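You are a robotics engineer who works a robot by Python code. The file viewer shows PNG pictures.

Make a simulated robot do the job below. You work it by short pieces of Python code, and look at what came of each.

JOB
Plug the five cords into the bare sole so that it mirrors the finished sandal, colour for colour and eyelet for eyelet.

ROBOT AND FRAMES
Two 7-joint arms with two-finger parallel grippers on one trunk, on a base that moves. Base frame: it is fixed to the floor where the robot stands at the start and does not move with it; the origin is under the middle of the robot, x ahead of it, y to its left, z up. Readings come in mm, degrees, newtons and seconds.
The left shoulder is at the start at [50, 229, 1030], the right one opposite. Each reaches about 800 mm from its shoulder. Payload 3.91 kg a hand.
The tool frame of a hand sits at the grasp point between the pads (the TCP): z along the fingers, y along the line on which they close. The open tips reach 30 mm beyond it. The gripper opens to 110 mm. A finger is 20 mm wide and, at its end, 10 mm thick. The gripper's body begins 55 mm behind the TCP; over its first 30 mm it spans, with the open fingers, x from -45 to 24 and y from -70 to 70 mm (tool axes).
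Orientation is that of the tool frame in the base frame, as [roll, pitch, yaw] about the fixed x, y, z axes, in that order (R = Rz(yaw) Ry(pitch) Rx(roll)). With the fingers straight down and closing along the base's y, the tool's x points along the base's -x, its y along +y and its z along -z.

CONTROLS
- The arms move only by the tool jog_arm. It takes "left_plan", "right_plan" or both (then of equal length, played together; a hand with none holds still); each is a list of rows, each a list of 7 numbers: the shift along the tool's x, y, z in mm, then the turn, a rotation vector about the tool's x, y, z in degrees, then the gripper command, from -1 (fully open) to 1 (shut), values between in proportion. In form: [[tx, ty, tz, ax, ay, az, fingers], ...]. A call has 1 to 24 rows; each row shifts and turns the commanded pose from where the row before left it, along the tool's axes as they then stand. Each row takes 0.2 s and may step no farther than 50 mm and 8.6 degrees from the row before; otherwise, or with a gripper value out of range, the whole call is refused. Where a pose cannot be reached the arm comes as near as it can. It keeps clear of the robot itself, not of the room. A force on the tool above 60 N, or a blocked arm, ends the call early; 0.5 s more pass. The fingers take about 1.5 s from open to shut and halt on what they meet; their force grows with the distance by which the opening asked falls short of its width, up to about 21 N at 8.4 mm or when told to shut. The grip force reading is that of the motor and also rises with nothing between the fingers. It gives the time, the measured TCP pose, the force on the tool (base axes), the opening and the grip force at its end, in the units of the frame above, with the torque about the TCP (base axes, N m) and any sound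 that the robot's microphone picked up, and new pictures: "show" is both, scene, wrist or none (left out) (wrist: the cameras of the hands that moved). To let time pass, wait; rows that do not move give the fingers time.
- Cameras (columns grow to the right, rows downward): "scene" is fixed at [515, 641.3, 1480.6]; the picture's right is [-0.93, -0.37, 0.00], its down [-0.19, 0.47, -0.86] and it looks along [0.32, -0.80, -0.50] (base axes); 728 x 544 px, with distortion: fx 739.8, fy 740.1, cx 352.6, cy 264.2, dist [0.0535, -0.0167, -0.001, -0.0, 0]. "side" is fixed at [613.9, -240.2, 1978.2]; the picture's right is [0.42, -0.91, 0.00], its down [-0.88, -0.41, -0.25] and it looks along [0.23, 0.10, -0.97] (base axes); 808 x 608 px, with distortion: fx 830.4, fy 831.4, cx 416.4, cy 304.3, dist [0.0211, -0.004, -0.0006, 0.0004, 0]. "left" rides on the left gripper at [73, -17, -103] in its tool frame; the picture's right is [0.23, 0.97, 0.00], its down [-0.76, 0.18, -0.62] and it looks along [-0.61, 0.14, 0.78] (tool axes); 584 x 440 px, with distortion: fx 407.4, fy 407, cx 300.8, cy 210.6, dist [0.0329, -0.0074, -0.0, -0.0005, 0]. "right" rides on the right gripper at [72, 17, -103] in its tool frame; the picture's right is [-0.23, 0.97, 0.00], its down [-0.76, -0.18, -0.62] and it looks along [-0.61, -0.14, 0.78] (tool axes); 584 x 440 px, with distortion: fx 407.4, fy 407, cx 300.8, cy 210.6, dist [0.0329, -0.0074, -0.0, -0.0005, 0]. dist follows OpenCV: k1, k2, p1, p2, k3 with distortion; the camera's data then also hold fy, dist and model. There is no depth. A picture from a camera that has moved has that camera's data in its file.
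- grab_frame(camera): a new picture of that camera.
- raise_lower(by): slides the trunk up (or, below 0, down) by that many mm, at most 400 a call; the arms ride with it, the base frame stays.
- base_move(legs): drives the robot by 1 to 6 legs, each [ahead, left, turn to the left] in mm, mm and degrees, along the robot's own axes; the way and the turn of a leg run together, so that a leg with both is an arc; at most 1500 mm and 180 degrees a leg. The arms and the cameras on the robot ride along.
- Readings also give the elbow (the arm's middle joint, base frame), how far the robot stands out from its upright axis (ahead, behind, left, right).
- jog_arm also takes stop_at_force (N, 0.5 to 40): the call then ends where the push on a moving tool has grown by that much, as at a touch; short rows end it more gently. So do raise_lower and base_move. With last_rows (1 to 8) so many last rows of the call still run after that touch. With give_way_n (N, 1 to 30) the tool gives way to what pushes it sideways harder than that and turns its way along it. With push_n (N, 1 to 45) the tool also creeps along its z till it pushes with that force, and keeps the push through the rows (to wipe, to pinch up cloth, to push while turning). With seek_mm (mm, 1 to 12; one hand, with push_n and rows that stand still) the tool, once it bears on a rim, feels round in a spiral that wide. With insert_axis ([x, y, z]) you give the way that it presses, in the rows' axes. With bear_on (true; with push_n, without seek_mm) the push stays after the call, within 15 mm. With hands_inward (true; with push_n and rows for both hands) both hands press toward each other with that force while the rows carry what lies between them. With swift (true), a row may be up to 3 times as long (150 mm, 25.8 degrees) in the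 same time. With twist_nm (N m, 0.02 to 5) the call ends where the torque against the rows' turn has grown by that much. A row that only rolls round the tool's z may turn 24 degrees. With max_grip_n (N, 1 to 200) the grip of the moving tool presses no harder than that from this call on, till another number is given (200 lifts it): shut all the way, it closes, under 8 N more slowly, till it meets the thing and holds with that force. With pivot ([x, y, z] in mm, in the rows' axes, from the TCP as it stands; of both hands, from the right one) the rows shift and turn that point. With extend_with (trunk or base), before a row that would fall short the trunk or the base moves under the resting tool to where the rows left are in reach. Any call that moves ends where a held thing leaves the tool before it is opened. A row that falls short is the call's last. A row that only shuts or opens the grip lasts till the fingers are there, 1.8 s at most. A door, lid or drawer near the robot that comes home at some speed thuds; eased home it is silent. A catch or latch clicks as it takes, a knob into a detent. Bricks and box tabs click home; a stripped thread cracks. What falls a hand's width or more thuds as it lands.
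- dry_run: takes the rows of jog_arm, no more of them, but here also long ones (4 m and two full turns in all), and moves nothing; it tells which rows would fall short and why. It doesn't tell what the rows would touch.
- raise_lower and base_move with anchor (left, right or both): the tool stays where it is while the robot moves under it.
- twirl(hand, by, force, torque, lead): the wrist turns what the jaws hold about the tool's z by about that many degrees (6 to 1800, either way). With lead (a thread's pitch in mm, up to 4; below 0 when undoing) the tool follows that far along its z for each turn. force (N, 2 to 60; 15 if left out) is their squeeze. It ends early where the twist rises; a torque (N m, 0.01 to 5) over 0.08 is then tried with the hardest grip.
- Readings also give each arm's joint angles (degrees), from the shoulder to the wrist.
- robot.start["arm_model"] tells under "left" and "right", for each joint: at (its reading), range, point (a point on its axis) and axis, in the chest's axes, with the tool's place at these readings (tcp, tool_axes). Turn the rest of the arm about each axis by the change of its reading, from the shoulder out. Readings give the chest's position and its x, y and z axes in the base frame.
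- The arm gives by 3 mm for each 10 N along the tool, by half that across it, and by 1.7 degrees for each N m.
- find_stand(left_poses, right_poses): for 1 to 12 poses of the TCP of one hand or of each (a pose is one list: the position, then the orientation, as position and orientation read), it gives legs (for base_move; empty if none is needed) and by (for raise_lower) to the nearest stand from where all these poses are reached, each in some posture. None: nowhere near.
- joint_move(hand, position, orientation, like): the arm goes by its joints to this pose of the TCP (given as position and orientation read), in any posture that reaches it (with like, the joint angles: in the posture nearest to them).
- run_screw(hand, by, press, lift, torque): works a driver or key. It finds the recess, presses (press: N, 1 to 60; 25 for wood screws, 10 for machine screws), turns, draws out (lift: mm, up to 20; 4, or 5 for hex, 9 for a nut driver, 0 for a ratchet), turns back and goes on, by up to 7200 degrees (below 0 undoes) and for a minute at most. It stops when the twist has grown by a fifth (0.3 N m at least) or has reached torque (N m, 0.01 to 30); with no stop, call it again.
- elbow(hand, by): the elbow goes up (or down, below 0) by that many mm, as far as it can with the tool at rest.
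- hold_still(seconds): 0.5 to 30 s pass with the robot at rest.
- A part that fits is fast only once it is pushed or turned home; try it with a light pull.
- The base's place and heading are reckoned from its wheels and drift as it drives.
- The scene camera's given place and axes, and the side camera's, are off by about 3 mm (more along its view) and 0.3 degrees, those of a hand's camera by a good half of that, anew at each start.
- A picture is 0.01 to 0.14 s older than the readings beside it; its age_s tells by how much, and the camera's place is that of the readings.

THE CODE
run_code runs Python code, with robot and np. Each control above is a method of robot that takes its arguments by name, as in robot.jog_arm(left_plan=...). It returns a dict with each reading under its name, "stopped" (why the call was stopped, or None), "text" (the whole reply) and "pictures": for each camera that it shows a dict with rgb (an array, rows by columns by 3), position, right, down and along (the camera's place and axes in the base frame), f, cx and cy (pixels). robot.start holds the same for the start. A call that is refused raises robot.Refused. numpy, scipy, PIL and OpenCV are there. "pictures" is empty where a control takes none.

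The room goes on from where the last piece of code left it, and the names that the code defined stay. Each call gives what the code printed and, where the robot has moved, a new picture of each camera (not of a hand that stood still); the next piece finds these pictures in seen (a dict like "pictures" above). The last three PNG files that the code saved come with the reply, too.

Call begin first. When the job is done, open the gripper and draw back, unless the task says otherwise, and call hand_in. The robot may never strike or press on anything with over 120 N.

Request:
begin()

```text
The code runs in /workdir/runs/start0.
clock: 0.0
left_position: [445.0, 69.8, 1128.6]
left_orientation: [-179.9, 0.0, -179.9]
left_force: [-1.3, -0.7, 0.1]
left_torque: [0.0, 0.01, 0.01]
left_width: 110.2
left_finger_force: 0.0
left_joint angles: [119.7, 17.0, -79.6, 72.9, 113.8, -115.2, 64.0]
left_elbow: [310.6, 302.0, 1183.0]
right_position: [290.8, -197.7, 1172.6]
right_orientation: [-180.0, 0.0, 180.0]
right_force: [0.4, -0.3, -0.8]
right_torque: [-0.01, 0.02, -0.02]
right_width: 110.0
right_finger_force: 0.0
right_joint angles: [-7.3, 141.4, 51.7, 102.8, -29.7, 102.9, -130.9]
right_elbow: [96.3, -411.7, 1276.1]
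trunk travel left (down, up): [-250.0, 253.0]
robot x, y, heading: [-1.3, 0.7, 0.1]
stands out: [490.0, 295.0, 368.0, 483.0]
chest position: [-0.2, 0.0, 1030.1]
chest axes: [[1.0, 0.0, 0.0], [0.0, 1.0, 0.0], [0.0, 0.0, 1.0]]
at 0 s; pictures: scene, right, left, side
```

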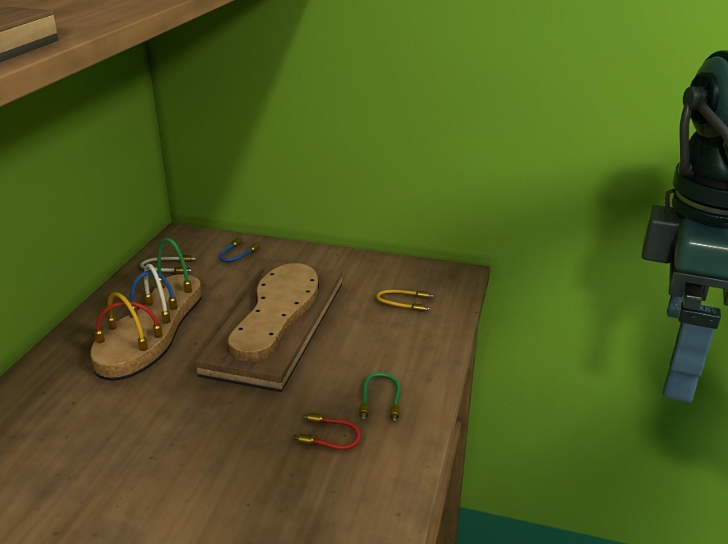

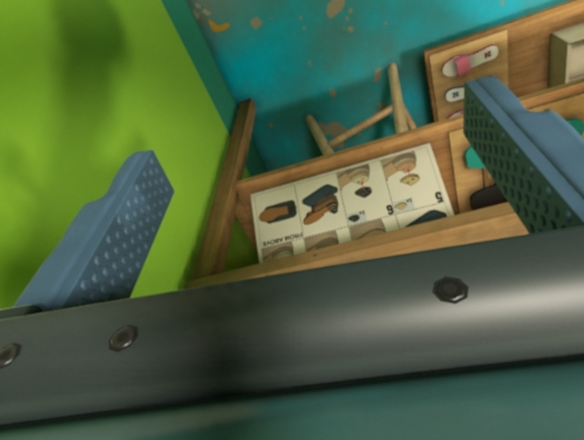

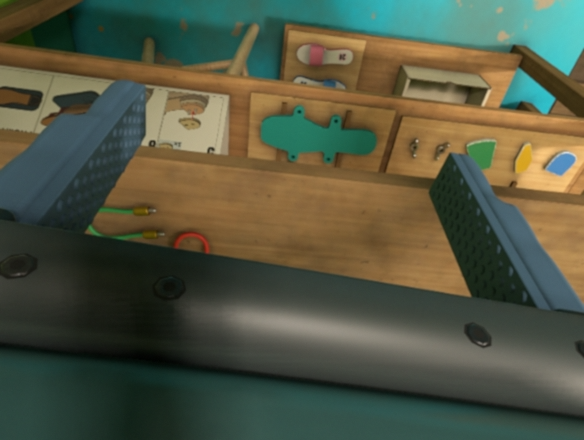

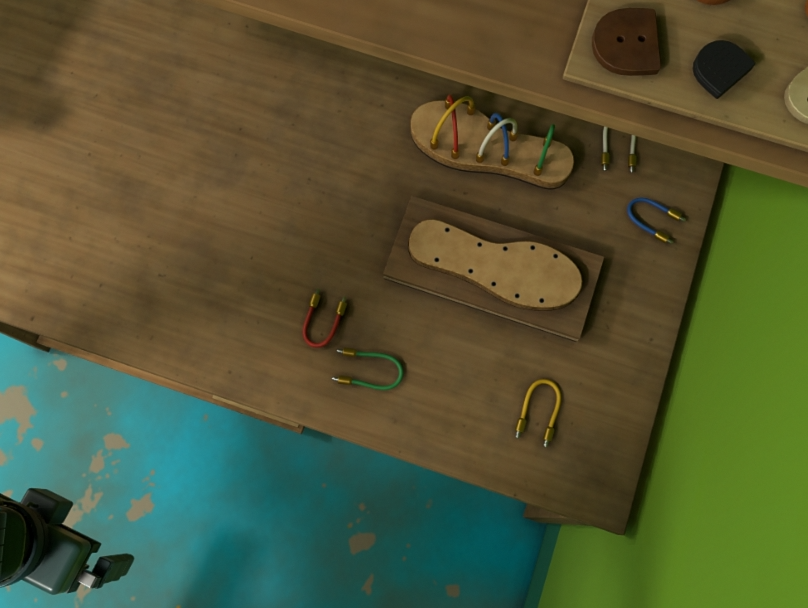

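```python
import numpy as np, cv2, os, json
from PIL import Image
print(os.getcwd())
s=robot.start
for k,v in s.items():
    if k not in ('pictures','text'): print(k, v)
for c,p in s['pictures'].items():
    print(c,{k:(v if k!='rgb' else v.shape) for k,v in p.items()})
def crop(p,box,sc,name):
    im=Image.fromarray(p['rgb'] if isinstance(p,dict) else p).crop(box)
    im=im.resize((int(im.width*sc),int(im.height*sc)),Image.BICUBIC); im.save(name)
crop(s['pictures']['side'],(380,70,720,350),4,'a.png')
crop(s['pictures']['scene'],(70,210,370,410),4.5,'b.png')
```

```text
/workdir/runs/start0
stopped None
clock 0.0
left_position [445.0, 69.8, 1128.6]
left_orientation [-179.9, 0.0, -179.9]
left_force [-1.3, -0.7, 0.1]
left_torque [0.0, 0.01, 0.01]
left_width 110.2
left_finger_force 0.0
left_joint angles [119.7, 17.0, -79.6, 72.9, 113.8, -115.2, 64.0]
left_elbow [310.6, 302.0, 1183.0]
right_position [290.8, -197.7, 1172.6]
right_orientation [-180.0, 0.0, 180.0]
right_force [0.4, -0.3, -0.8]
right_torque [-0.01, 0.02, -0.02]
right_width 110.0
right_finger_force 0.0
right_joint angles [-7.3, 141.4, 51.7, 102.8, -29.7, 102.9, -130.9]
right_elbow [96.3, -411.7, 1276.1]
trunk travel left (down, up) [-250.0, 253.0]
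robot x, y, heading [-1.3, 0.7, 0.1]
stands out [490.0, 295.0, 368.0, 483.0]
chest position [-0.2, 0.0, 1030.1]
chest axes [[1.0, 0.0, 0.0], [0.0, 1.0, 0.0], [0.0, 0.0, 1.0]]
arm_model {'left': {'at': [119.68, 16.98, -79.58, 72.91, 113.8, -115.17, 64.05], 'range': [[-66.0, 170.0], [-23.0, 147.0], [-147.0, 147.0], [2.0, 144.0], [-164.0, 164.0], [-115.0, 115.0], [-172.0, 172.0]], 'point': [[50.0, 164.6, 0.0], [50.0, 229.0, 0.0], [127.3, 256.2, 44.0], [310.8, 300.7, 152.8], [363.9, 233.7, 200.9], [444.9, 67.8, 287.7], [444.8, 67.8, 232.7]], 'axis': [[0.0, -1.0, 0.0], [-0.4951, 0.0, 0.8688], [-0.831, -0.292, -0.4735], [0.5328, -0.173, -0.8284], [-0.3971, 0.8133, -0.4253], [-0.8988, -0.4385, 0.0006], [0.0005, 0.0003, 1.0]], 'slides': [False, False, False, False, False, False, False], 'tcp': [444.8, 67.8, 97.7], 'tool_axes': [[-1.0, -0.001, 0.0005], [-0.001, 1.0, -0.0003], [-0.0005, -0.0003, -1.0]]}, 'right': {'at': [-7.3, 141.44, 51.66, 102.81, -29.69, 102.89, -130.94], 'range': [[-66.0, 170.0], [-23.0, 147.0], [-147.0, 147.0], [2.0, 144.0], [-164.0, 164.0], [-115.0, 115.0], [-172.0, 172.0]], 'point': [[50.0, -164.6, 0.0], [50.0, -229.0, 0.0], [59.2, -287.0, 72.1], [94.4, -410.0, 248.6], [160.6, -348.7, 287.0], [290.9, -198.6, 332.7], [290.9, -198.5, 277.7]], 'axis': [[0.0, -1.0, 0.0], [-0.9919, 0.0, 0.1271], [0.0994, -0.6234, 0.7756], [-0.7288, 0.4851, 0.4833], [0.6386, 0.7362, 0.2241], [-0.7555, 0.6551, 0.0007], [0.0002, 0.0012, -1.0]], 'slides': [False, False, False, False, False, False, False], 'tcp': [290.9, -198.3, 142.7], 'tool_axes': [[-1.0, -0.0002, -0.0002], [-0.0002, 1.0, 0.0012], [0.0002, 0.0012, -1.0]]}}
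scene {'position': array([ 515. ,  641.3, 1480.6]), 'right': array([-0.9278, -0.3731,  0.    ]), 'down': array([-0.1873,  0.4659, -0.8648]), 'along': array([ 0.3226, -0.8024, -0.5021]), 'f': 739.8, 'cx': 352.6, 'cy': 264.2, 'fy': 740.1, 'dist': array([ 0.0535, -0.0167, -0.001 , -0.    ,  0.    ]), 'model': 'radial', 'age_s': 0.034, 'rgb': (544, 728, 3)}
right {'position': array([ 220. , -180.2, 1276. ]), 'right': array([0.2274, 0.9738, 0.0017]), 'down': array([ 0.7623, -0.1791,  0.6219]), 'along': array([ 0.606 , -0.1401, -0.783 ]), 'f': 407.4, 'cx': 300.8, 'cy': 210.6, 'fy': 407.0, 'dist': array([ 0.0329, -0.0074, -0.    , -0.0005,  0.    ]), 'model': 'radial', 'age_s': 0.023, 'rgb': (440, 584, 3)}
left {'position': array([ 370.9,   51.4, 1232.5]), 'right': array([-2.282e-01,  9.736e-01, -2.000e-04]), 'down': array([0.7621, 0.1787, 0.6223]), 'along': array([ 0.6059,  0.1419, -0.7827]), 'f': 407.4, 'cx': 300.8, 'cy': 210.6, 'fy': 407.0, 'dist': array([ 0.0329, -0.0074, -0.    , -0.0005,  0.    ]), 'model': 'radial', 'age_s': 0.023, 'rgb': (440, 584, 3)}
side {'position': array([ 613.9, -240.2, 1978.2]), 'right': array([ 0.4193, -0.9078,  0.    ]), 'down': array([-0.8795, -0.4062, -0.248 ]), 'along': array([ 0.2252,  0.104 , -0.9688]), 'f': 830.4, 'cx': 416.4, 'cy': 304.3, 'fy': 831.4, 'dist': array([ 0.0211, -0.004 , -0.0006,  0.0004,  0.    ]), 'model': 'radial', 'age_s': 0.043, 'rgb': (608, 808, 3)}
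at 0 s; pictures: a.png, b.png
```

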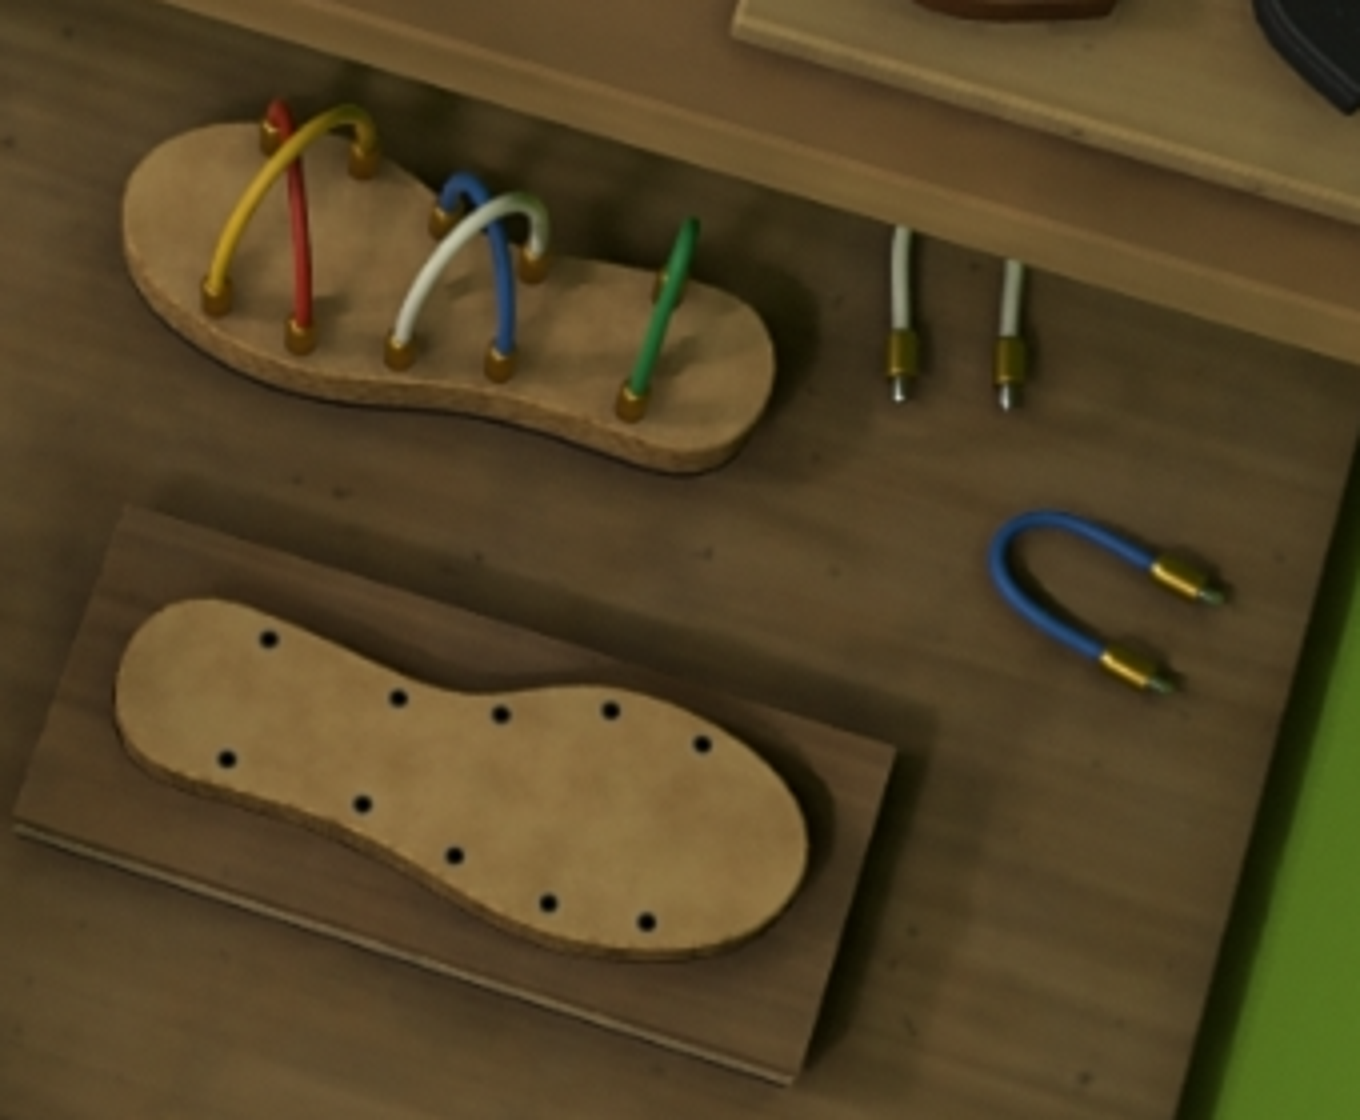

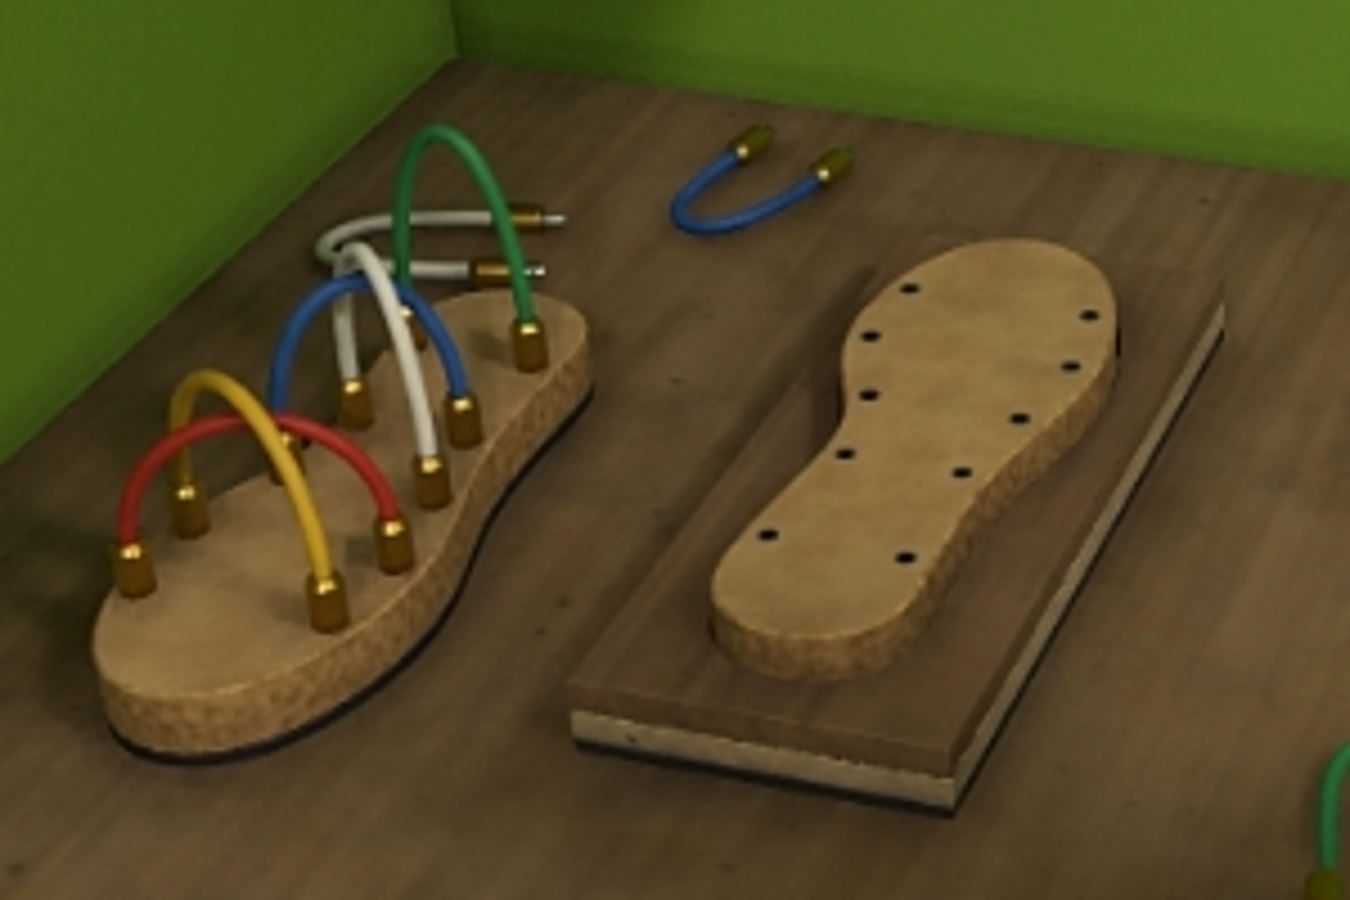

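```python
def K(p): return np.array([[p['f'],0,p['cx']],[0,p.get('fy',p['f']),p['cy']],[0,0,1]])
def ray(p,uv):
    n=cv2.undistortPoints(np.array([[uv]],float),K(p),np.array(p['dist'],float))[0,0]
    d=n[0]*np.array(p['right'])+n[1]*np.array(p['down'])+np.array(p['along'])
    return np.array(p['position'],float), d/np.linalg.norm(d)
def onz(p,uv,z):
    o,d=ray(p,uv); return o+d*(z-o[2])/d[2]
def proj(p,X):
    X=np.atleast_2d(np.array(X,float))-np.array(p['position'])
    c=np.stack([X@np.array(p['right']),X@np.array(p['down']),X@np.array(p['along'])],1)
    uv,_=cv2.projectPoints(c,np.zeros(3),np.zeros(3),K(p),np.array(p['dist'],float))
    return uv[:,0,:].squeeze()
def tri(obs):
    A=np.zeros((3,3));b=np.zeros(3);rs=[]
    for p,uv in obs:
        o,d=ray(p,uv);M=np.eye(3)-np.outer(d,d);A+=M;b+=M@o;rs.append((o,M))
    X=np.linalg.solve(A,b)
    return X,max(np.linalg.norm(M@(X-o)) for o,M in rs)
np.set_printoptions(precision=1,suppress=True,linewidth=150)
S0=s['pictures']['side'];C0=s['pictures']['scene']
sa=lambda x,y:(380+x/4-0.5,70+y/4-0.5)
sb=lambda x,y:(70+x/4.5-0.5,210+y/4.5-0.5)
far=[((702,744),(909,289)),((611,710),(870,336)),((501,714),(868,395)),((398,698),(845,454)),((268,639),(767,535))]
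near=[((647,922),(1089,315)),((548,903),(1070,367)),((454,856),(1020,418)),((362,804),(962,472)),((227,759),(905,558))]
for nm,L in (('far',far),('near',near)):
    for a,b in L: print(nm,*tri([(S0,sa(*a)),(C0,sb(*b))]))
print('finished')
for nm,a,b in [('y near',(215,305),(328,622)),('r near',(299,345),(394,562)),('w near',(398,360),(432,500)),('b near',(498,372),(463,438)),('g near',(630,412),(530,362)),('r far',(271,145),(136,588)),('y far',(362,170),(189,528)),('w far',(532,272),(353,420))]:
    print(nm,*tri([(S0,sa(*a)),(C0,sb(*b))]))
print('board',*tri([(S0,sa(15,822)),(C0,sb(953,755))]),*tri([(S0,sa(125,508)),(C0,sb(568,683))]))
print('table corner',*tri([(S0,(627,533)),(C0,(490,267))]))
for nm,a,b in [('blue1',sa(1182,578),sb(752,144)),('blue2',sa(1127,668),sb(832,165)),('white1',sa(902,353),sb(492,271)),('white2',sa(1010,360),sb(525,217)),
   ('red1',(315,299),(306,439)),('red2',(342,307),(315,418)),('g1',(349,353),(364,410)),('g2',(344,381),(395,412)),('y1',(522,425),(419,307)),('y2',(549,434),(423,294))]:
    print(nm,*tri([(S0,a),(C0,b)]))
crop(s['pictures']['side'],(280,270,600,470),4,'a.png')
crop(s['pictures']['scene'],(270,270,470,470),5,'b.png')
crop(s['pictures']['right'],(220,120,500,290),4,'c.png')
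```

```text
far [1020.6 -267.3  863.2] 1.5917495979587974
far [1018.7 -233.4  863.2] 1.4494961566849383
far [1001.  -198.8  863.3] 1.486010154348035
far [ 991.1 -163.5  863.5] 1.3502376420941888
far [ 991.9 -112.8  863.5] 1.3961184000594782
near [ 952.7 -274.7  863.5] 1.5307947129336466
near [ 944.6 -240.9  863.3] 1.434996813717758
near [ 946.3 -204.6  863.8] 1.4266575910073982
near [ 949.9 -167.8  863.9] 1.2924618648556978
near [ 945.2 -118.1  863.4] 1.2805006243276071
finished
y near [1108.3  -39.4  847.4] 2.037250208165966
r near [1107.2  -73.9  847.7] 2.5381997211109675
w near [1117.2 -109.4  846.9] 2.3692282721145346
b near [1128.3 -144.6  847.2] 2.6183224259135
g near [1133.9 -194.7  847.4] 2.6107995459730864
r far [1175.6  -31.6  847.8] 1.8905134060373214
y far [1181.5  -66.3  846.8] 2.405481630240141
w far [1170.1 -140.2  847.1] 2.4889062965484525
board [898.4 -57.1 843.7] 1.524862309799309 [1022.8  -42.5  845.5] 2.116406173425357
table corner [ 713.8 -506.5  813.6] 1.026381462583172
blue1 [1166.8 -404.   824.7] 1.0084821534801005
blue2 [1125.5 -397.7  826.4] 1.4758796543649941
white1 [1208.4 -277.4  823.6] 1.7552615265002256
white2 [1219.7 -315.5  825.8] 0.12055788587681998
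red1 [828.1  19.2 824.4] 0.037582927300232126
red2 [834.  -21.  823.4] 0.022872772643993153
g1 [779.1 -59.2 823.4] 1.242959833082428
g2 [740.1 -70.4 823.8] 1.0127643554603174
y1 [ 787.  -321.   823.8] 0.17875975638560826
y2 [ 791.7 -359.3  824.7] 0.3578404153639911
at 0 s; pictures: a.png, b.png, c.png
```

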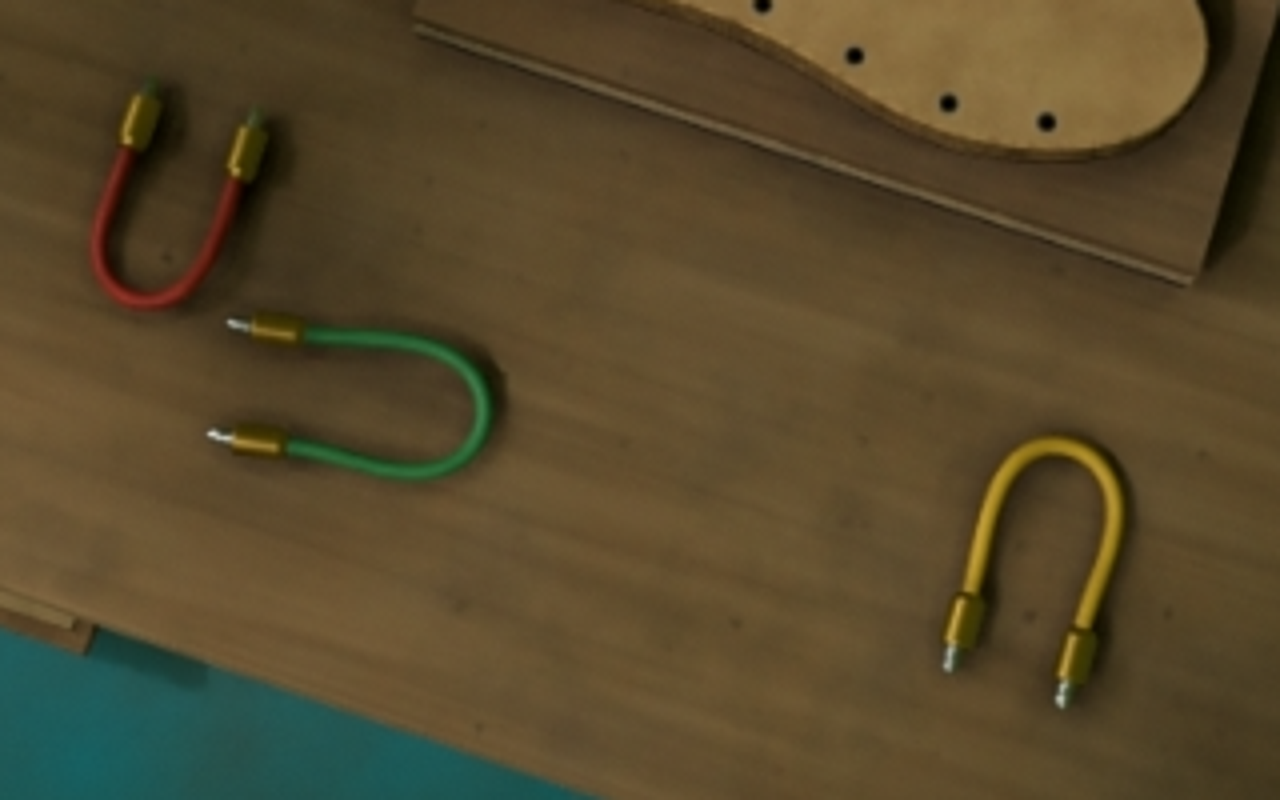

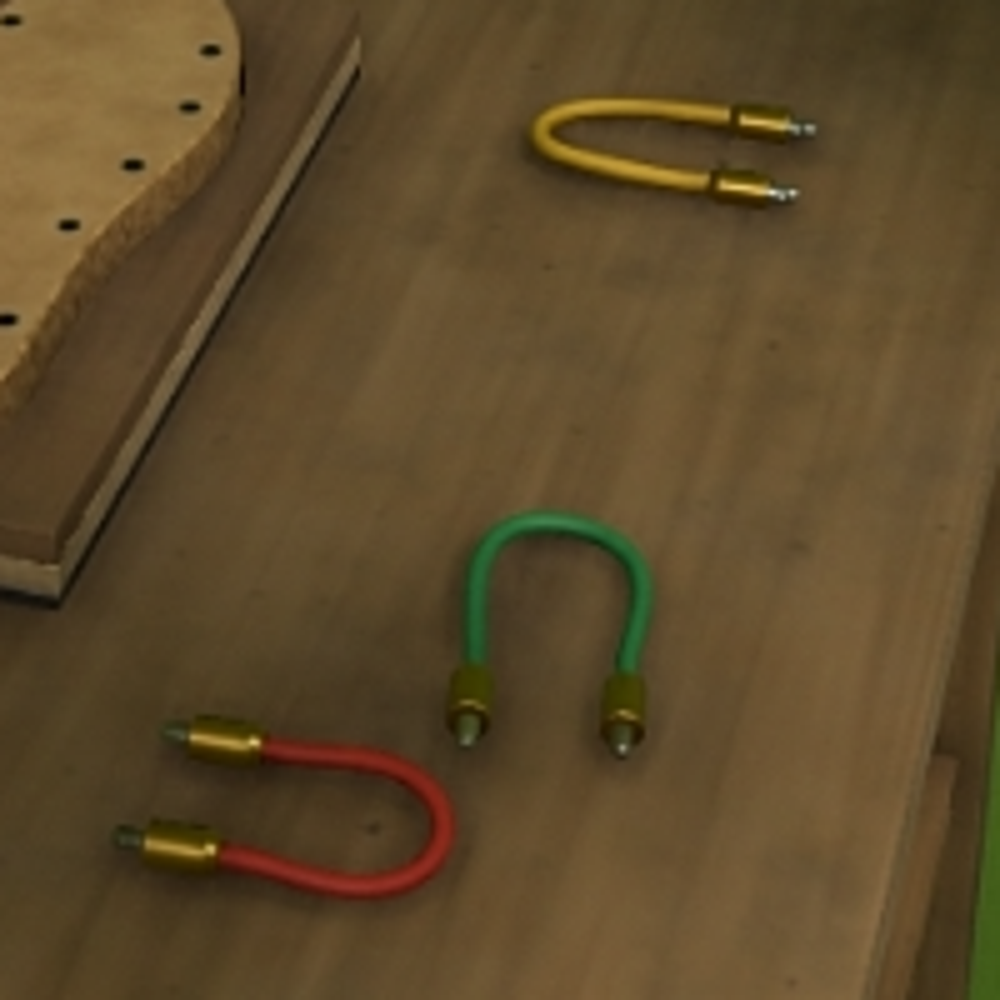

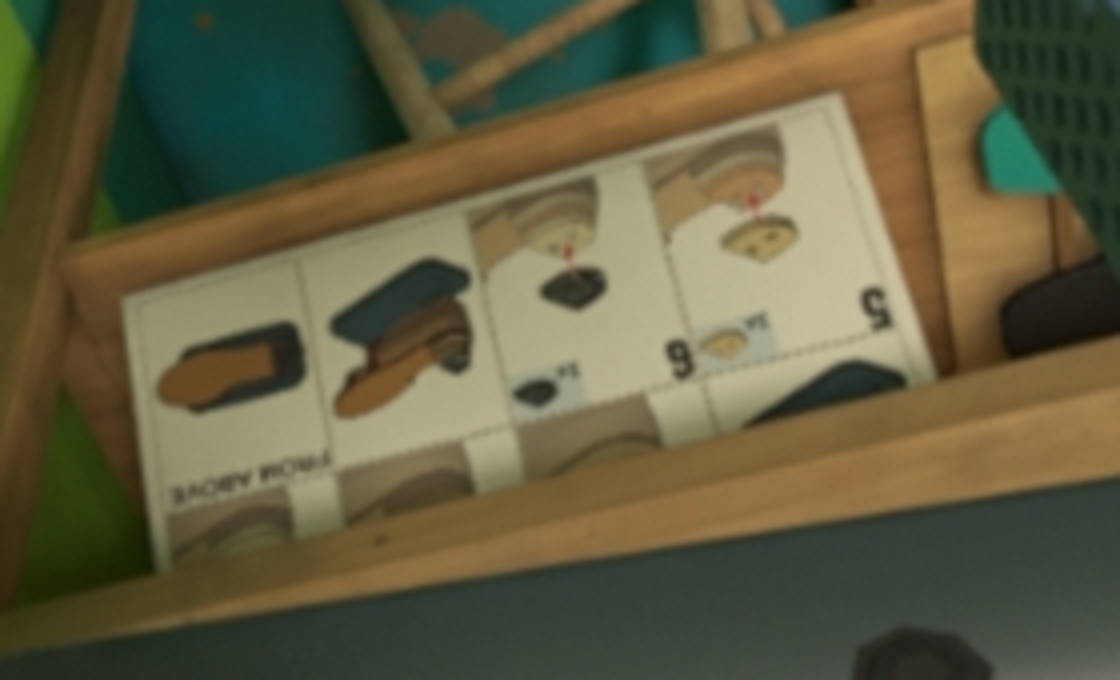

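```python
zt=818
print('front edge',[onz(S0,uv,zt) for uv in [(627,533),(525,503),(302,428),(42,337),(0,322)]])
print('front edge scene',[onz(C0,uv,zt) for uv in [(490,267),(470,370),(440,540)]])
print('right edge',[onz(S0,uv,zt) for uv in [(627,533),(680,330),(724,165)]])
print('right edge scene',[onz(C0,uv,zt) for uv in [(490,267),(300,240),(172,223)]])
print('back edge scene',[onz(C0,uv,zt) for uv in [(172,223),(0,374)]])
print('floor/wall side',[onz(S0,uv,0) for uv in [(540,606),(557,530)]],[onz(S0,uv,0) for uv in [(512,606),(545,528)]])
# shelf front lower edge: planes from both cameras
def plane(p,a,b):
    o,d1=ray(p,a);_,d2=ray(p,b);n=np.cross(d1,d2);n/=np.linalg.norm(n);return n,n@o
n1,c1=plane(S0,(200,0),(806,186))
for uv in [(0,105),(150,39),(235,2)]:
    o,d=ray(C0,uv);t=(c1-n1@o)/(n1@d);print('shelf lower edge',o+t*d)
crop(C0,(620,30,728,420),3,'a.png')
crop(s['pictures']['left'],(0,0,584,440),2,'b.png')
```

```text
front edge [array([ 714.5, -505.4,  818. ]), array([ 692.9, -366. ,  818. ]), array([656.2, -45.7, 818. ]), array([616.6, 347.7, 818. ]), array([610.4, 413.2, 818. ])]
front edge scene [array([ 711.5, -499. ,  818. ]), array([ 672.8, -200.8,  818. ]), array([631.4,  98.4, 818. ])]
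right edge [array([ 714.5, -505.4,  818. ]), array([1006.9, -473.1,  818. ]), array([1272.7, -444.3,  818. ])]
right edge scene [array([ 711.5, -499. ,  818. ]), array([1066.9, -465. ,  818. ]), array([1330.1, -434.6,  818. ])]
back edge scene [array([1330.1, -434.6,  818. ]), array([1286.1,   53.4,  818. ])]
floor/wall side [array([ 556.1, -572.3,    0. ]), array([ 724.1, -544.7,    0. ])] [array([ 529.7, -515.3,    0. ]), array([ 716.6, -518. ,    0. ])]
shelf lower edge [ 929.4  264.8 1315.2]
shelf lower edge [ 951.7   58.8 1313.5]
shelf lower edge [ 973.7 -137.  1310.4]
at 0 s; pictures: a.png, b.png
```

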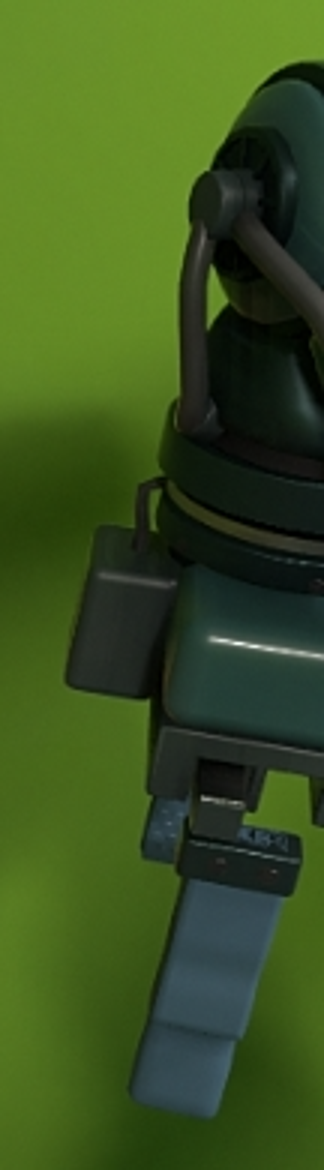

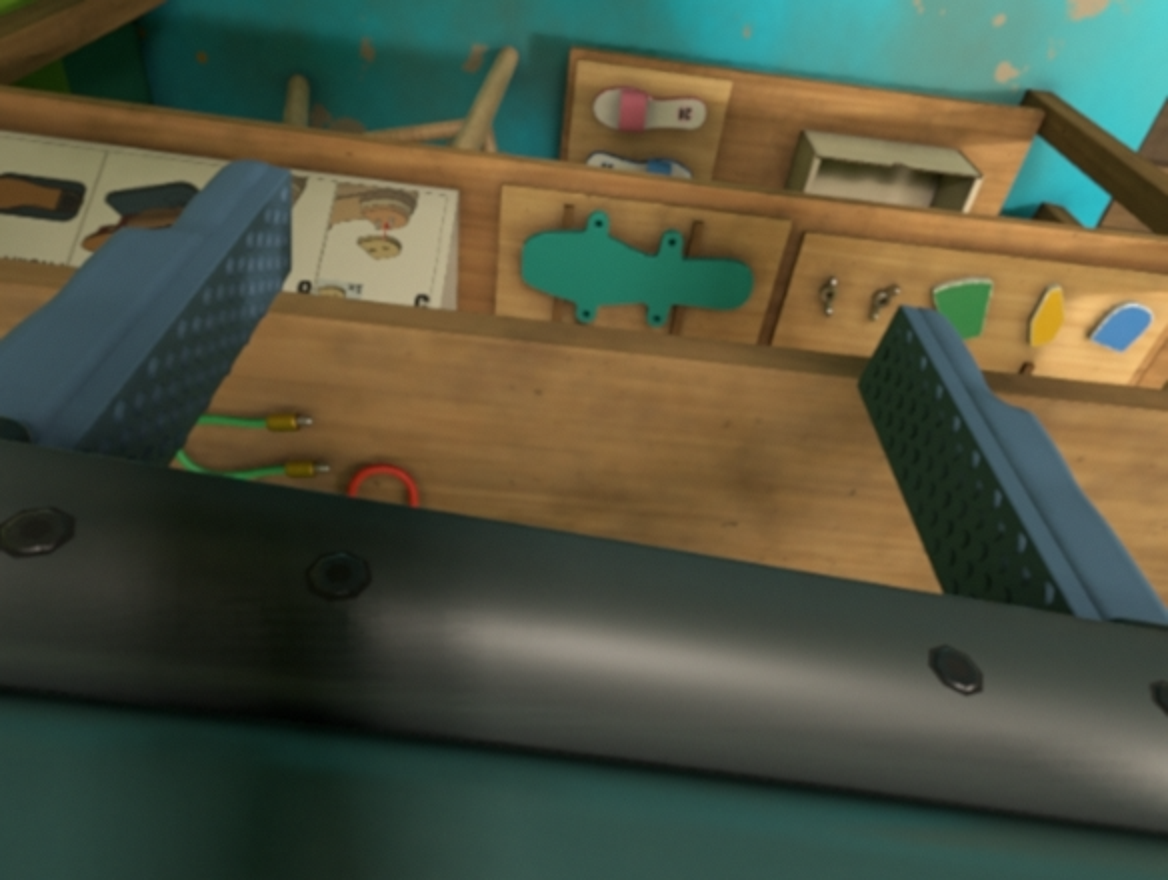

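```python
from scipy.spatial.transform import Rotation as Ro, Slerp
from scipy.optimize import least_squares
AM=s['arm_model']
ang=np.radians(6.5); U=np.array([np.cos(ang),np.sin(ang),0]); V=np.array([-np.sin(ang),np.cos(ang),0]); Z=np.array([0,0,1.])
def uv(X): X=np.array(X,float); return np.array([X@U,X@V,X[2]])
def xy(u,v,z): return u*U+v*V+z*Z
def unit(a): a=np.array(a,float); return a/np.linalg.norm(a)
def rpy2R(o): return Ro.from_euler('xyz',o,degrees=True).as_matrix()
def R2rpy(R): return Ro.from_matrix(R).as_euler('xyz',degrees=True)
ST={'r':s}
GR={'left':-1.0,'right':-1.0}
def upd(r):
    if 'left_position' in r: ST['r']=r
    return r
def pose(h,r=None):
    r=r or ST['r']; return np.array(r[h+'_position'],float), rpy2R(r[h+'_orientation'])
def rod(a,t):
    a=a/np.linalg.norm(a);Kx=np.array([[0,-a[2],a[1]],[a[2],0,-a[0]],[-a[1],a[0],0]]);return np.eye(3)+np.sin(t)*Kx+(1-np.cos(t))*Kx@Kx
AMn={h:{k:np.array(v,float) for k,v in AM[h].items()} for h in AM}
def fk(h,q,chest=None):
    m=AMn[h];R=np.eye(3);t=np.zeros(3);pts=[];axs=[]
    for i in range(7):
        pts.append(R@m['point'][i]+t);axs.append(R@m['axis'][i])
        Ri=rod(m['axis'][i],np.radians(q[i]-m['at'][i]));ti=m['point'][i]-Ri@m['point'][i]
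        t=R@ti+t;R=R@Ri
    p=R@m['tcp']+t;Rt=R@m['tool_axes'].T;pts=np.array(pts);axs=np.array(axs)
    if chest is not None:
        c,Rc=chest;p=Rc@p+c;Rt=Rc@Rt;pts=pts@Rc.T+c;axs=axs@Rc.T
    return p,Rt,pts,axs
def chest_now(r=None):
    r=r or ST['r'];return np.array(r['chest position'],float),np.array(r['chest axes'],float).T
def chest_at(u,v,hd,z): return xy(u,v,z),rod(Z,np.radians(hd))
def ik(h,p,R,chest,q0,iters=60):
    m=AMn[h];lo=m['range'][:,0]+2;hi=m['range'][:,1]-2;q=np.clip(np.array(q0,float),lo,hi)
    for it in range(iters):
        pp,RR,pts,axs=fk(h,q,chest)
        e=np.r_[p-pp,200*Ro.from_matrix(R@RR.T).as_rotvec()]
        if np.linalg.norm(e)<0.3: return q,np.linalg.norm(e)
        J=np.vstack([np.cross(axs,pp-pts).T,200*axs.T])
        dq=J.T@np.linalg.solve(J@J.T+100*np.eye(6),e)
        blk=((q<=lo)&(dq<0))|((q>=hi)&(dq>0))
        if blk.any():
            J[:,blk]=0;dq=J.T@np.linalg.solve(J@J.T+100*np.eye(6),e)
        dq=np.degrees(dq);n=np.abs(dq).max()
        if n>25:dq*=25/n
        q=np.clip(q+dq,lo,hi)
    return q,np.linalg.norm(e)
def margin(h,q):
    m=AMn[h]['range'];return np.minimum(q-m[:,0],m[:,1]-q).min()
rng=np.random.default_rng(0)
def iks(h,p,R,chest,n=30):
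    m=AMn[h]['range'];out=[]
    for i in range(n):
        q,e=ik(h,p,R,chest,rng.uniform(m[:,0],m[:,1]))
        if e<1: out.append(q)
    return sorted(out,key=lambda q:-margin(h,q))
for h in ('left','right'):
    p,R,pts,_=fk(h,s[h+'_joint angles'],chest_now());print(p,R2rpy(R),pts[3])
def Rzx(z,x):
    z=unit(z);x=np.array(x,float);x=unit(x-(x@z)*z);return np.stack([x,np.cross(z,x),z],1)
def hd(deg): return np.cos(np.radians(deg))*U+np.sin(np.radians(deg))*V
def Rins(a_deg,th):
    a=hd(a_deg);t=np.radians(th);return Rzx(-np.cos(t)*Z+np.sin(t)*a, np.sin(t)*Z+np.cos(t)*a)
def Rpick(p_deg,th):
    p=hd(p_deg);t=np.radians(th);return Rzx(np.cos(t)*p-np.sin(t)*Z, -np.sin(t)*p-np.cos(t)*Z)
def rows_to(p0,R0,p1,R1,g,step=40,astep=7,nmin=1):
    rv=Ro.from_matrix(R0.T@R1).as_rotvec()
    n=int(max(nmin,np.ceil(np.linalg.norm(p1-p0)/step),np.ceil(np.degrees(np.linalg.norm(rv))/astep)))
    rows=[];R=R0.copy();dR=Ro.from_rotvec(rv/n).as_matrix()
    for i in range(n):
        rows.append([*map(float,R.T@((p1-p0)/n)),*map(float,np.degrees(rv/n)),float(g)]);R=R@dR
    return rows
def brief(r,h):
    p,R=pose(h,r)
    print(h,'uvz',uv(p),'rpy',r[h+'_orientation'],'F',r[h+'_force'],'w',r[h+'_width'],'gf',r[h+'_finger_force'],'q',r[h+'_joint angles'],'elb',uv(r[h+'_elbow']),'stop',r['stopped'])
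def move(h,p1=None,R1=None,g=None,step=40,astep=7,nmin=1,quiet=False,**kw):
    p0,R0=pose(h);p1=p0 if p1 is None else np.array(p1,float);R1=R0 if R1 is None else R1
    if g is not None: GR[h]=g
    rows=rows_to(p0,R0,p1,R1,GR[h],step,astep,nmin)
    for i in range(0,len(rows),24):
        r=upd(robot.jog_arm(**{h+'_plan':rows[i:i+24]},**kw))
        if r['stopped']: break
    if not quiet or r['stopped']: brief(r,h)
    return r
def dry(h,p1,R1):
    p0,R0=pose(h);rows=rows_to(p0,R0,np.array(p1,float),R1,GR[h],step=100,astep=15)
    r=robot.dry_run(**{h+'_plan':rows});print(r['text']);return r
def snap(c):
    r=robot.grab_frame(camera=c);return r['pictures'][c]
r=robot.grab_frame(camera='right');print(r['text'],r.keys())
dry('left',[250,150,1130],pose('left')[1]);
```

```text
[ 444.6   68.1 1127.9] [ 180.   -0. -180.] [ 310.5  300.8 1183. ]
[ 290.7 -198.3 1173. ] [179.9   0.  180. ] [  94.2 -410.2 1278.6]
taken dict_keys(['stopped', 'text', 'taken', 'pictures'])
every row is in reach
at 0 s; pictures: scene, side
```

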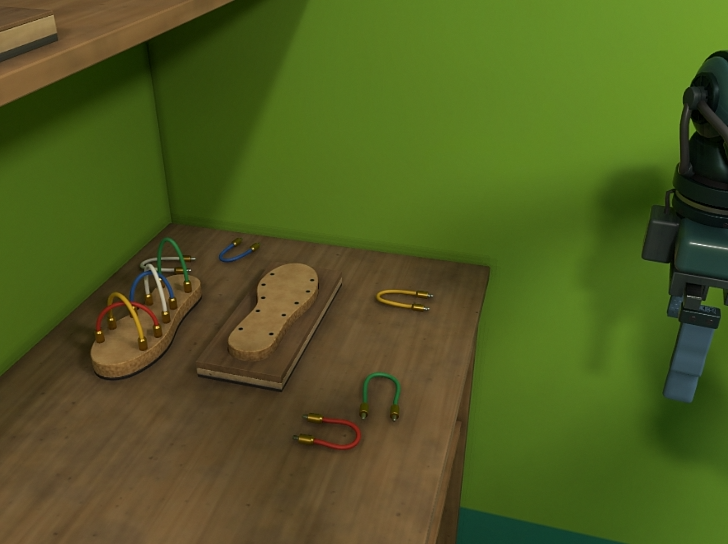

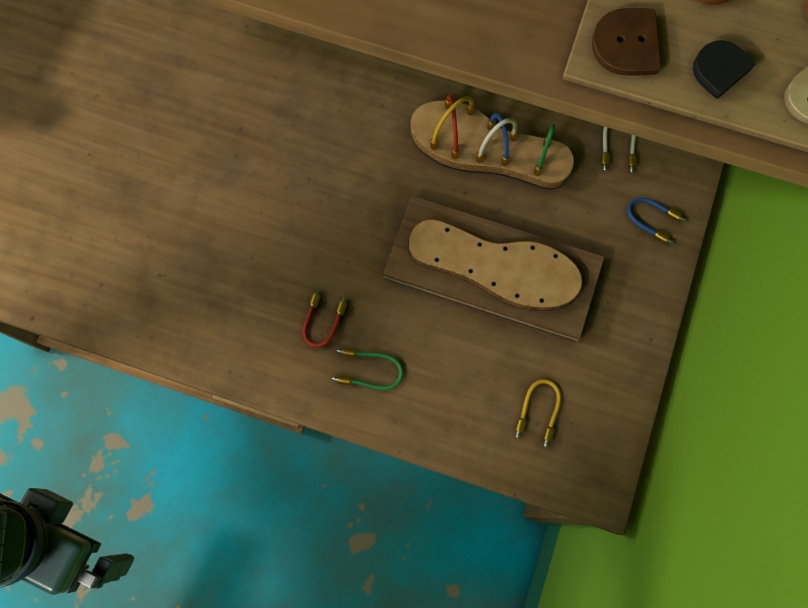

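```python
p,R=pose('left')
R1=rod(np.array([0,1,0.]),np.radians(40))@R
dry('left',[330,120,1150],R1)
r=move('left',[330,120,1150],R1)
print(r['text'])
```

```text
left hand would fall short: row 3 (row 3: joint 5, 6 at its end (1 is at the shoulder); short by 31.0 mm and 10.0 degrees; the last pose is in reach with the trunk moved by 50.0 mm; with extend_with the robot looks for a place from which the rows are in reach)
left uvz [ 367.1   64.6 1143.1] rpy [-179.8, -30.3, 179.9] F [0.5, -0.3, -0.1] w 110.2 gf 0.1 q [143.6, 18.4, -121.4, 76.5, 163.8, -115.2, 52.1] elb [ 270.6  281.6 1266.2] stop None
clock: 1.5
left_position: [357.4, 105.7, 1143.1]
left_orientation: [-179.8, -30.3, 179.9]
left_force: [0.5, -0.3, -0.1]
left_torque: [-0.01, 0.01, 0.0]
left_width: 110.2
left_finger_force: 0.1
left_joint angles: [143.6, 18.4, -121.4, 76.5, 163.8, -115.2, 52.1]
left_elbow: [237.0, 310.4, 1266.2]
left hand out of reach, approached as far as the arm can: row 5 (row 5: joint 5, 6 at its end (1 is at the shoulder); short by 9.0 mm and 3.0 degrees)
right_position: [291.1, -197.6, 1172.5]
right_orientation: [-180.0, 0.0, 180.0]
right_force: [-1.2, -0.2, 0.8]
right_torque: [-0.01, 0.0, 0.03]
right_width: 110.0
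right_finger_force: 0.1
right_joint angles: [-7.3, 141.4, 51.6, 102.9, -29.7, 102.8, -130.9]
right_elbow: [96.3, -411.7, 1276.1]
left joints allow a turn about the tool's z of: [220.0, -120.0]
trunk travel left (down, up): [-250.0, 253.0]
robot x, y, heading: [-1.3, 0.7, 0.1]
stands out: [512.0, 295.0, 384.0, 484.0]
chest position: [-0.0, 0.0, 1030.6]
chest axes: [[1.0, 0.0, -0.0002], [0.0, 1.0, 0.0], [0.0002, 0.0, 1.0]]
at 2 s; pictures: scene, left, side
```

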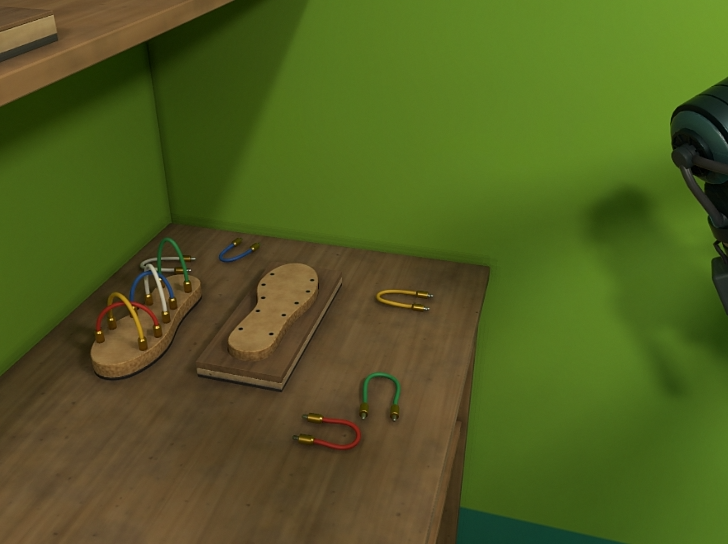

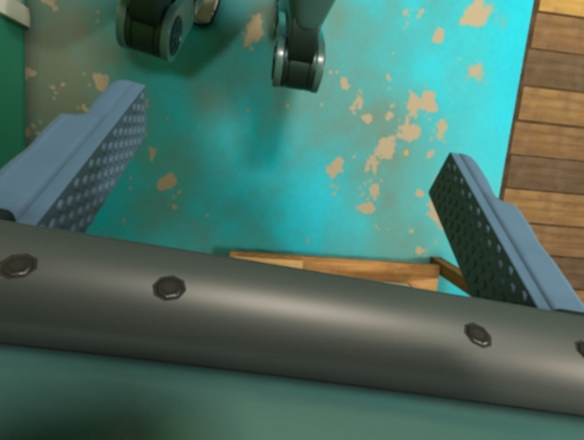

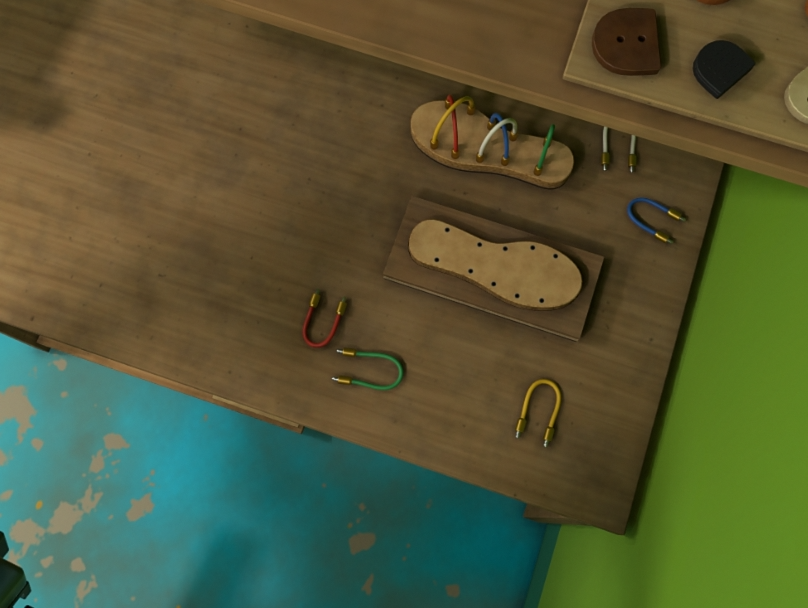

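```python
P=seen['left']
for nm,px,z in [('wheelR front',(150,55),60),('wheelR out',(118,35),60),('wheelL front',(298,90),60),('wheelL out',(324,80),60),('low shelf corner',(230,252),200),('low shelf corner2',(430,263),200)]:
    print(nm,onz(P,px,z),uv(onz(P,px,z)))
L0=s['pictures']['left']
print('lowshelf',*[ (uv(a),b) for a,b in [tri([(P,(230,252)),(L0,(285,24))])]])
HOLE={'f1':[1020.6,-267.3,863.4],'f2':[1018.7,-233.4,863.4],'f3':[1001,-198.8,863.4],'f4':[991.1,-163.5,863.4],'f5':[991.9,-112.8,863.4],
'n1':[952.7,-274.7,863.4],'n2':[944.6,-240.9,863.4],'n3':[946.3,-204.6,863.4],'n4':[949.9,-167.8,863.4],'n5':[945.2,-118.1,863.4]}
for k in HOLE: HOLE[k]=np.array(HOLE[k]);print(k,uv(HOLE[k]))
def show(h,sol,ch,n=3):
    for q in sol[:n]:
        p,R,pts,_=fk(h,q,ch);print('   ',h,q,'mg %.0f'%margin(h,q),'elb',uv(pts[3]),'wr',uv(pts[5]))
for (u,v,hh,z) in [(330,-80,0,1130)]:
    ch=chest_at(u,v,6.5+hh,z)
    for h,nm,p,R in [('right','n2 a0',HOLE['n2']+[0,0,12],Rins(0,75)),('right','f1 a-60',HOLE['f1']+[0,0,12],Rins(-60,60)),('right','f1 a-90',HOLE['f1']+[0,0,12],Rins(-90,60)),('left','f1 a-60',HOLE['f1']+[0,0,12],Rins(-60,60)),
                     ('right','red pick',[834,-21,824],Rpick(0,75)),('right','yel pick',[787,-321,824],Rpick(180,75)),('right','green pick',[779,-59,824],Rpick(100,75))]:
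        p=np.array(p)-25*R[:,2]
        sol=iks(h,p,R,ch,25);print(nm,len(sol));show(h,sol,ch)
```

```text
wheelR front [ 159.9 -231.2   60. ] [ 132.7 -247.8   60. ]
wheelR out [ 128.2 -318.2   60. ] [  91.4 -330.6   60. ]
wheelL front [162.6 182.6  60. ] [182.3 163.1  60. ]
wheelL out [119.3 251.1  60. ] [147.  235.9  60. ]
low shelf corner [631.6  75.7 200. ] [636.1   3.7 200. ]
low shelf corner2 [568.9 631.4 200. ] [636.8 563.  200. ]
lowshelf (array([643. ,   2.1, 169.7]), np.float64(1.0887256594286943))
f1 [ 983.8 -381.1  863.4]
f2 [ 985.7 -347.2  863.4]
f3 [ 972.1 -310.8  863.4]
f4 [ 966.2 -274.6  863.4]
f5 [ 972.8 -224.4  863.4]
n1 [ 915.5 -380.8  863.4]
n2 [ 911.3 -346.3  863.4]
n3 [ 917.1 -310.4  863.4]
n4 [ 924.8 -274.3  863.4]
n5 [ 925.8 -224.3  863.4]
n2 a0 12
    right [  14.2   42.9  -30.8  110.3  -13.9  -42.4 -119.3] mg 34 elb [ 454.2 -512.3  907.1] wr [ 703.6 -346.2  931. ]
    right [ 54.6  59.5 -85.3 110.3 -20.9 -52.  -79.3] mg 34 elb [ 523.4 -565.9 1030. ] wr [ 703.4 -346.4  931.1]
    right [  4.8  -0.9   7.6 110.3  10.5 -40.7 168.5] mg 3 elb [ 426.  -306.6  822.7] wr [ 703.6 -346.2  931. ]
f1 a-60 12
    right [  85.5   19.8 -112.2   63.9 -140.5   89.4  116.7] mg 24 elb [ 676.5 -396.3 1098.8] wr [ 890.6 -219.9  982.9]
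    right [ 66.5  21.  -75.8  63.9   9.2 -97.  -80.1] mg 18 elb [ 653.8 -401.9 1016.3] wr [ 890.7 -219.8  982.9]
    right [  78.    21.6  -97.8   63.9 -152.3   93.5  110.5] mg 12 elb [ 668.6 -404.8 1066.1] wr [ 890.6 -219.9  983. ]
f1 a-90 0
f1 a-60 0
red pick 11
    right [  83.4   19.6  -99.5   93.6 -112.    75.4 -101.4] mg 40 elb [ 676.4 -394.3 1092.4] wr [ 770.7 -115.3 1031.7]
    right [  94.1   16.6 -113.1   93.6   76.7  -65.    82.1] mg 34 elb [ 682.2 -380.  1143.5] wr [ 770.5 -115.3 1031.7]
    right [  71.4   20.   -84.4   93.6 -121.8   85.7 -106.8] mg 29 elb [ 663.3 -396.1 1036.9] wr [ 770.6 -115.4 1031.7]
yel pick 18
    right [  94.8   57.1 -114.5   94.5  -79.9   81.6   34.3] mg 32 elb [ 563.8 -559.4 1137. ] wr [ 801.2 -408.  1031.7]
    right [  87.9   58.4 -105.    94.5  -83.5   85.6   34.9] mg 29 elb [ 558.6 -563.  1118.3] wr [ 801.3 -407.9 1031.8]
    right [  87.9   58.4 -104.9   94.5  -83.6   85.6   34.9] mg 29 elb [ 558.5 -563.  1118.1] wr [ 801.2 -408.  1031.7]
green pick 8
    right [ 80.7  34.1 -95.9 100.   89.1 -68.  -35.2] mg 44 elb [ 644.2 -466.  1084.5] wr [ 777.  -201.5 1031.7]
    right [  61.3   32.2  -70.9  100.  -104.1   84.7  142.5] mg 29 elb [ 622.3 -458.  1005. ] wr [ 777.  -201.6 1031.7]
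    right [ 78.   34.2 -92.4 100.  -92.8  70.3 144.7] mg 27 elb [ 641.6 -466.8 1073.3] wr [ 777.  -201.6 1031.7]
at 2 s; pictures: none, as the robot has not moved
```

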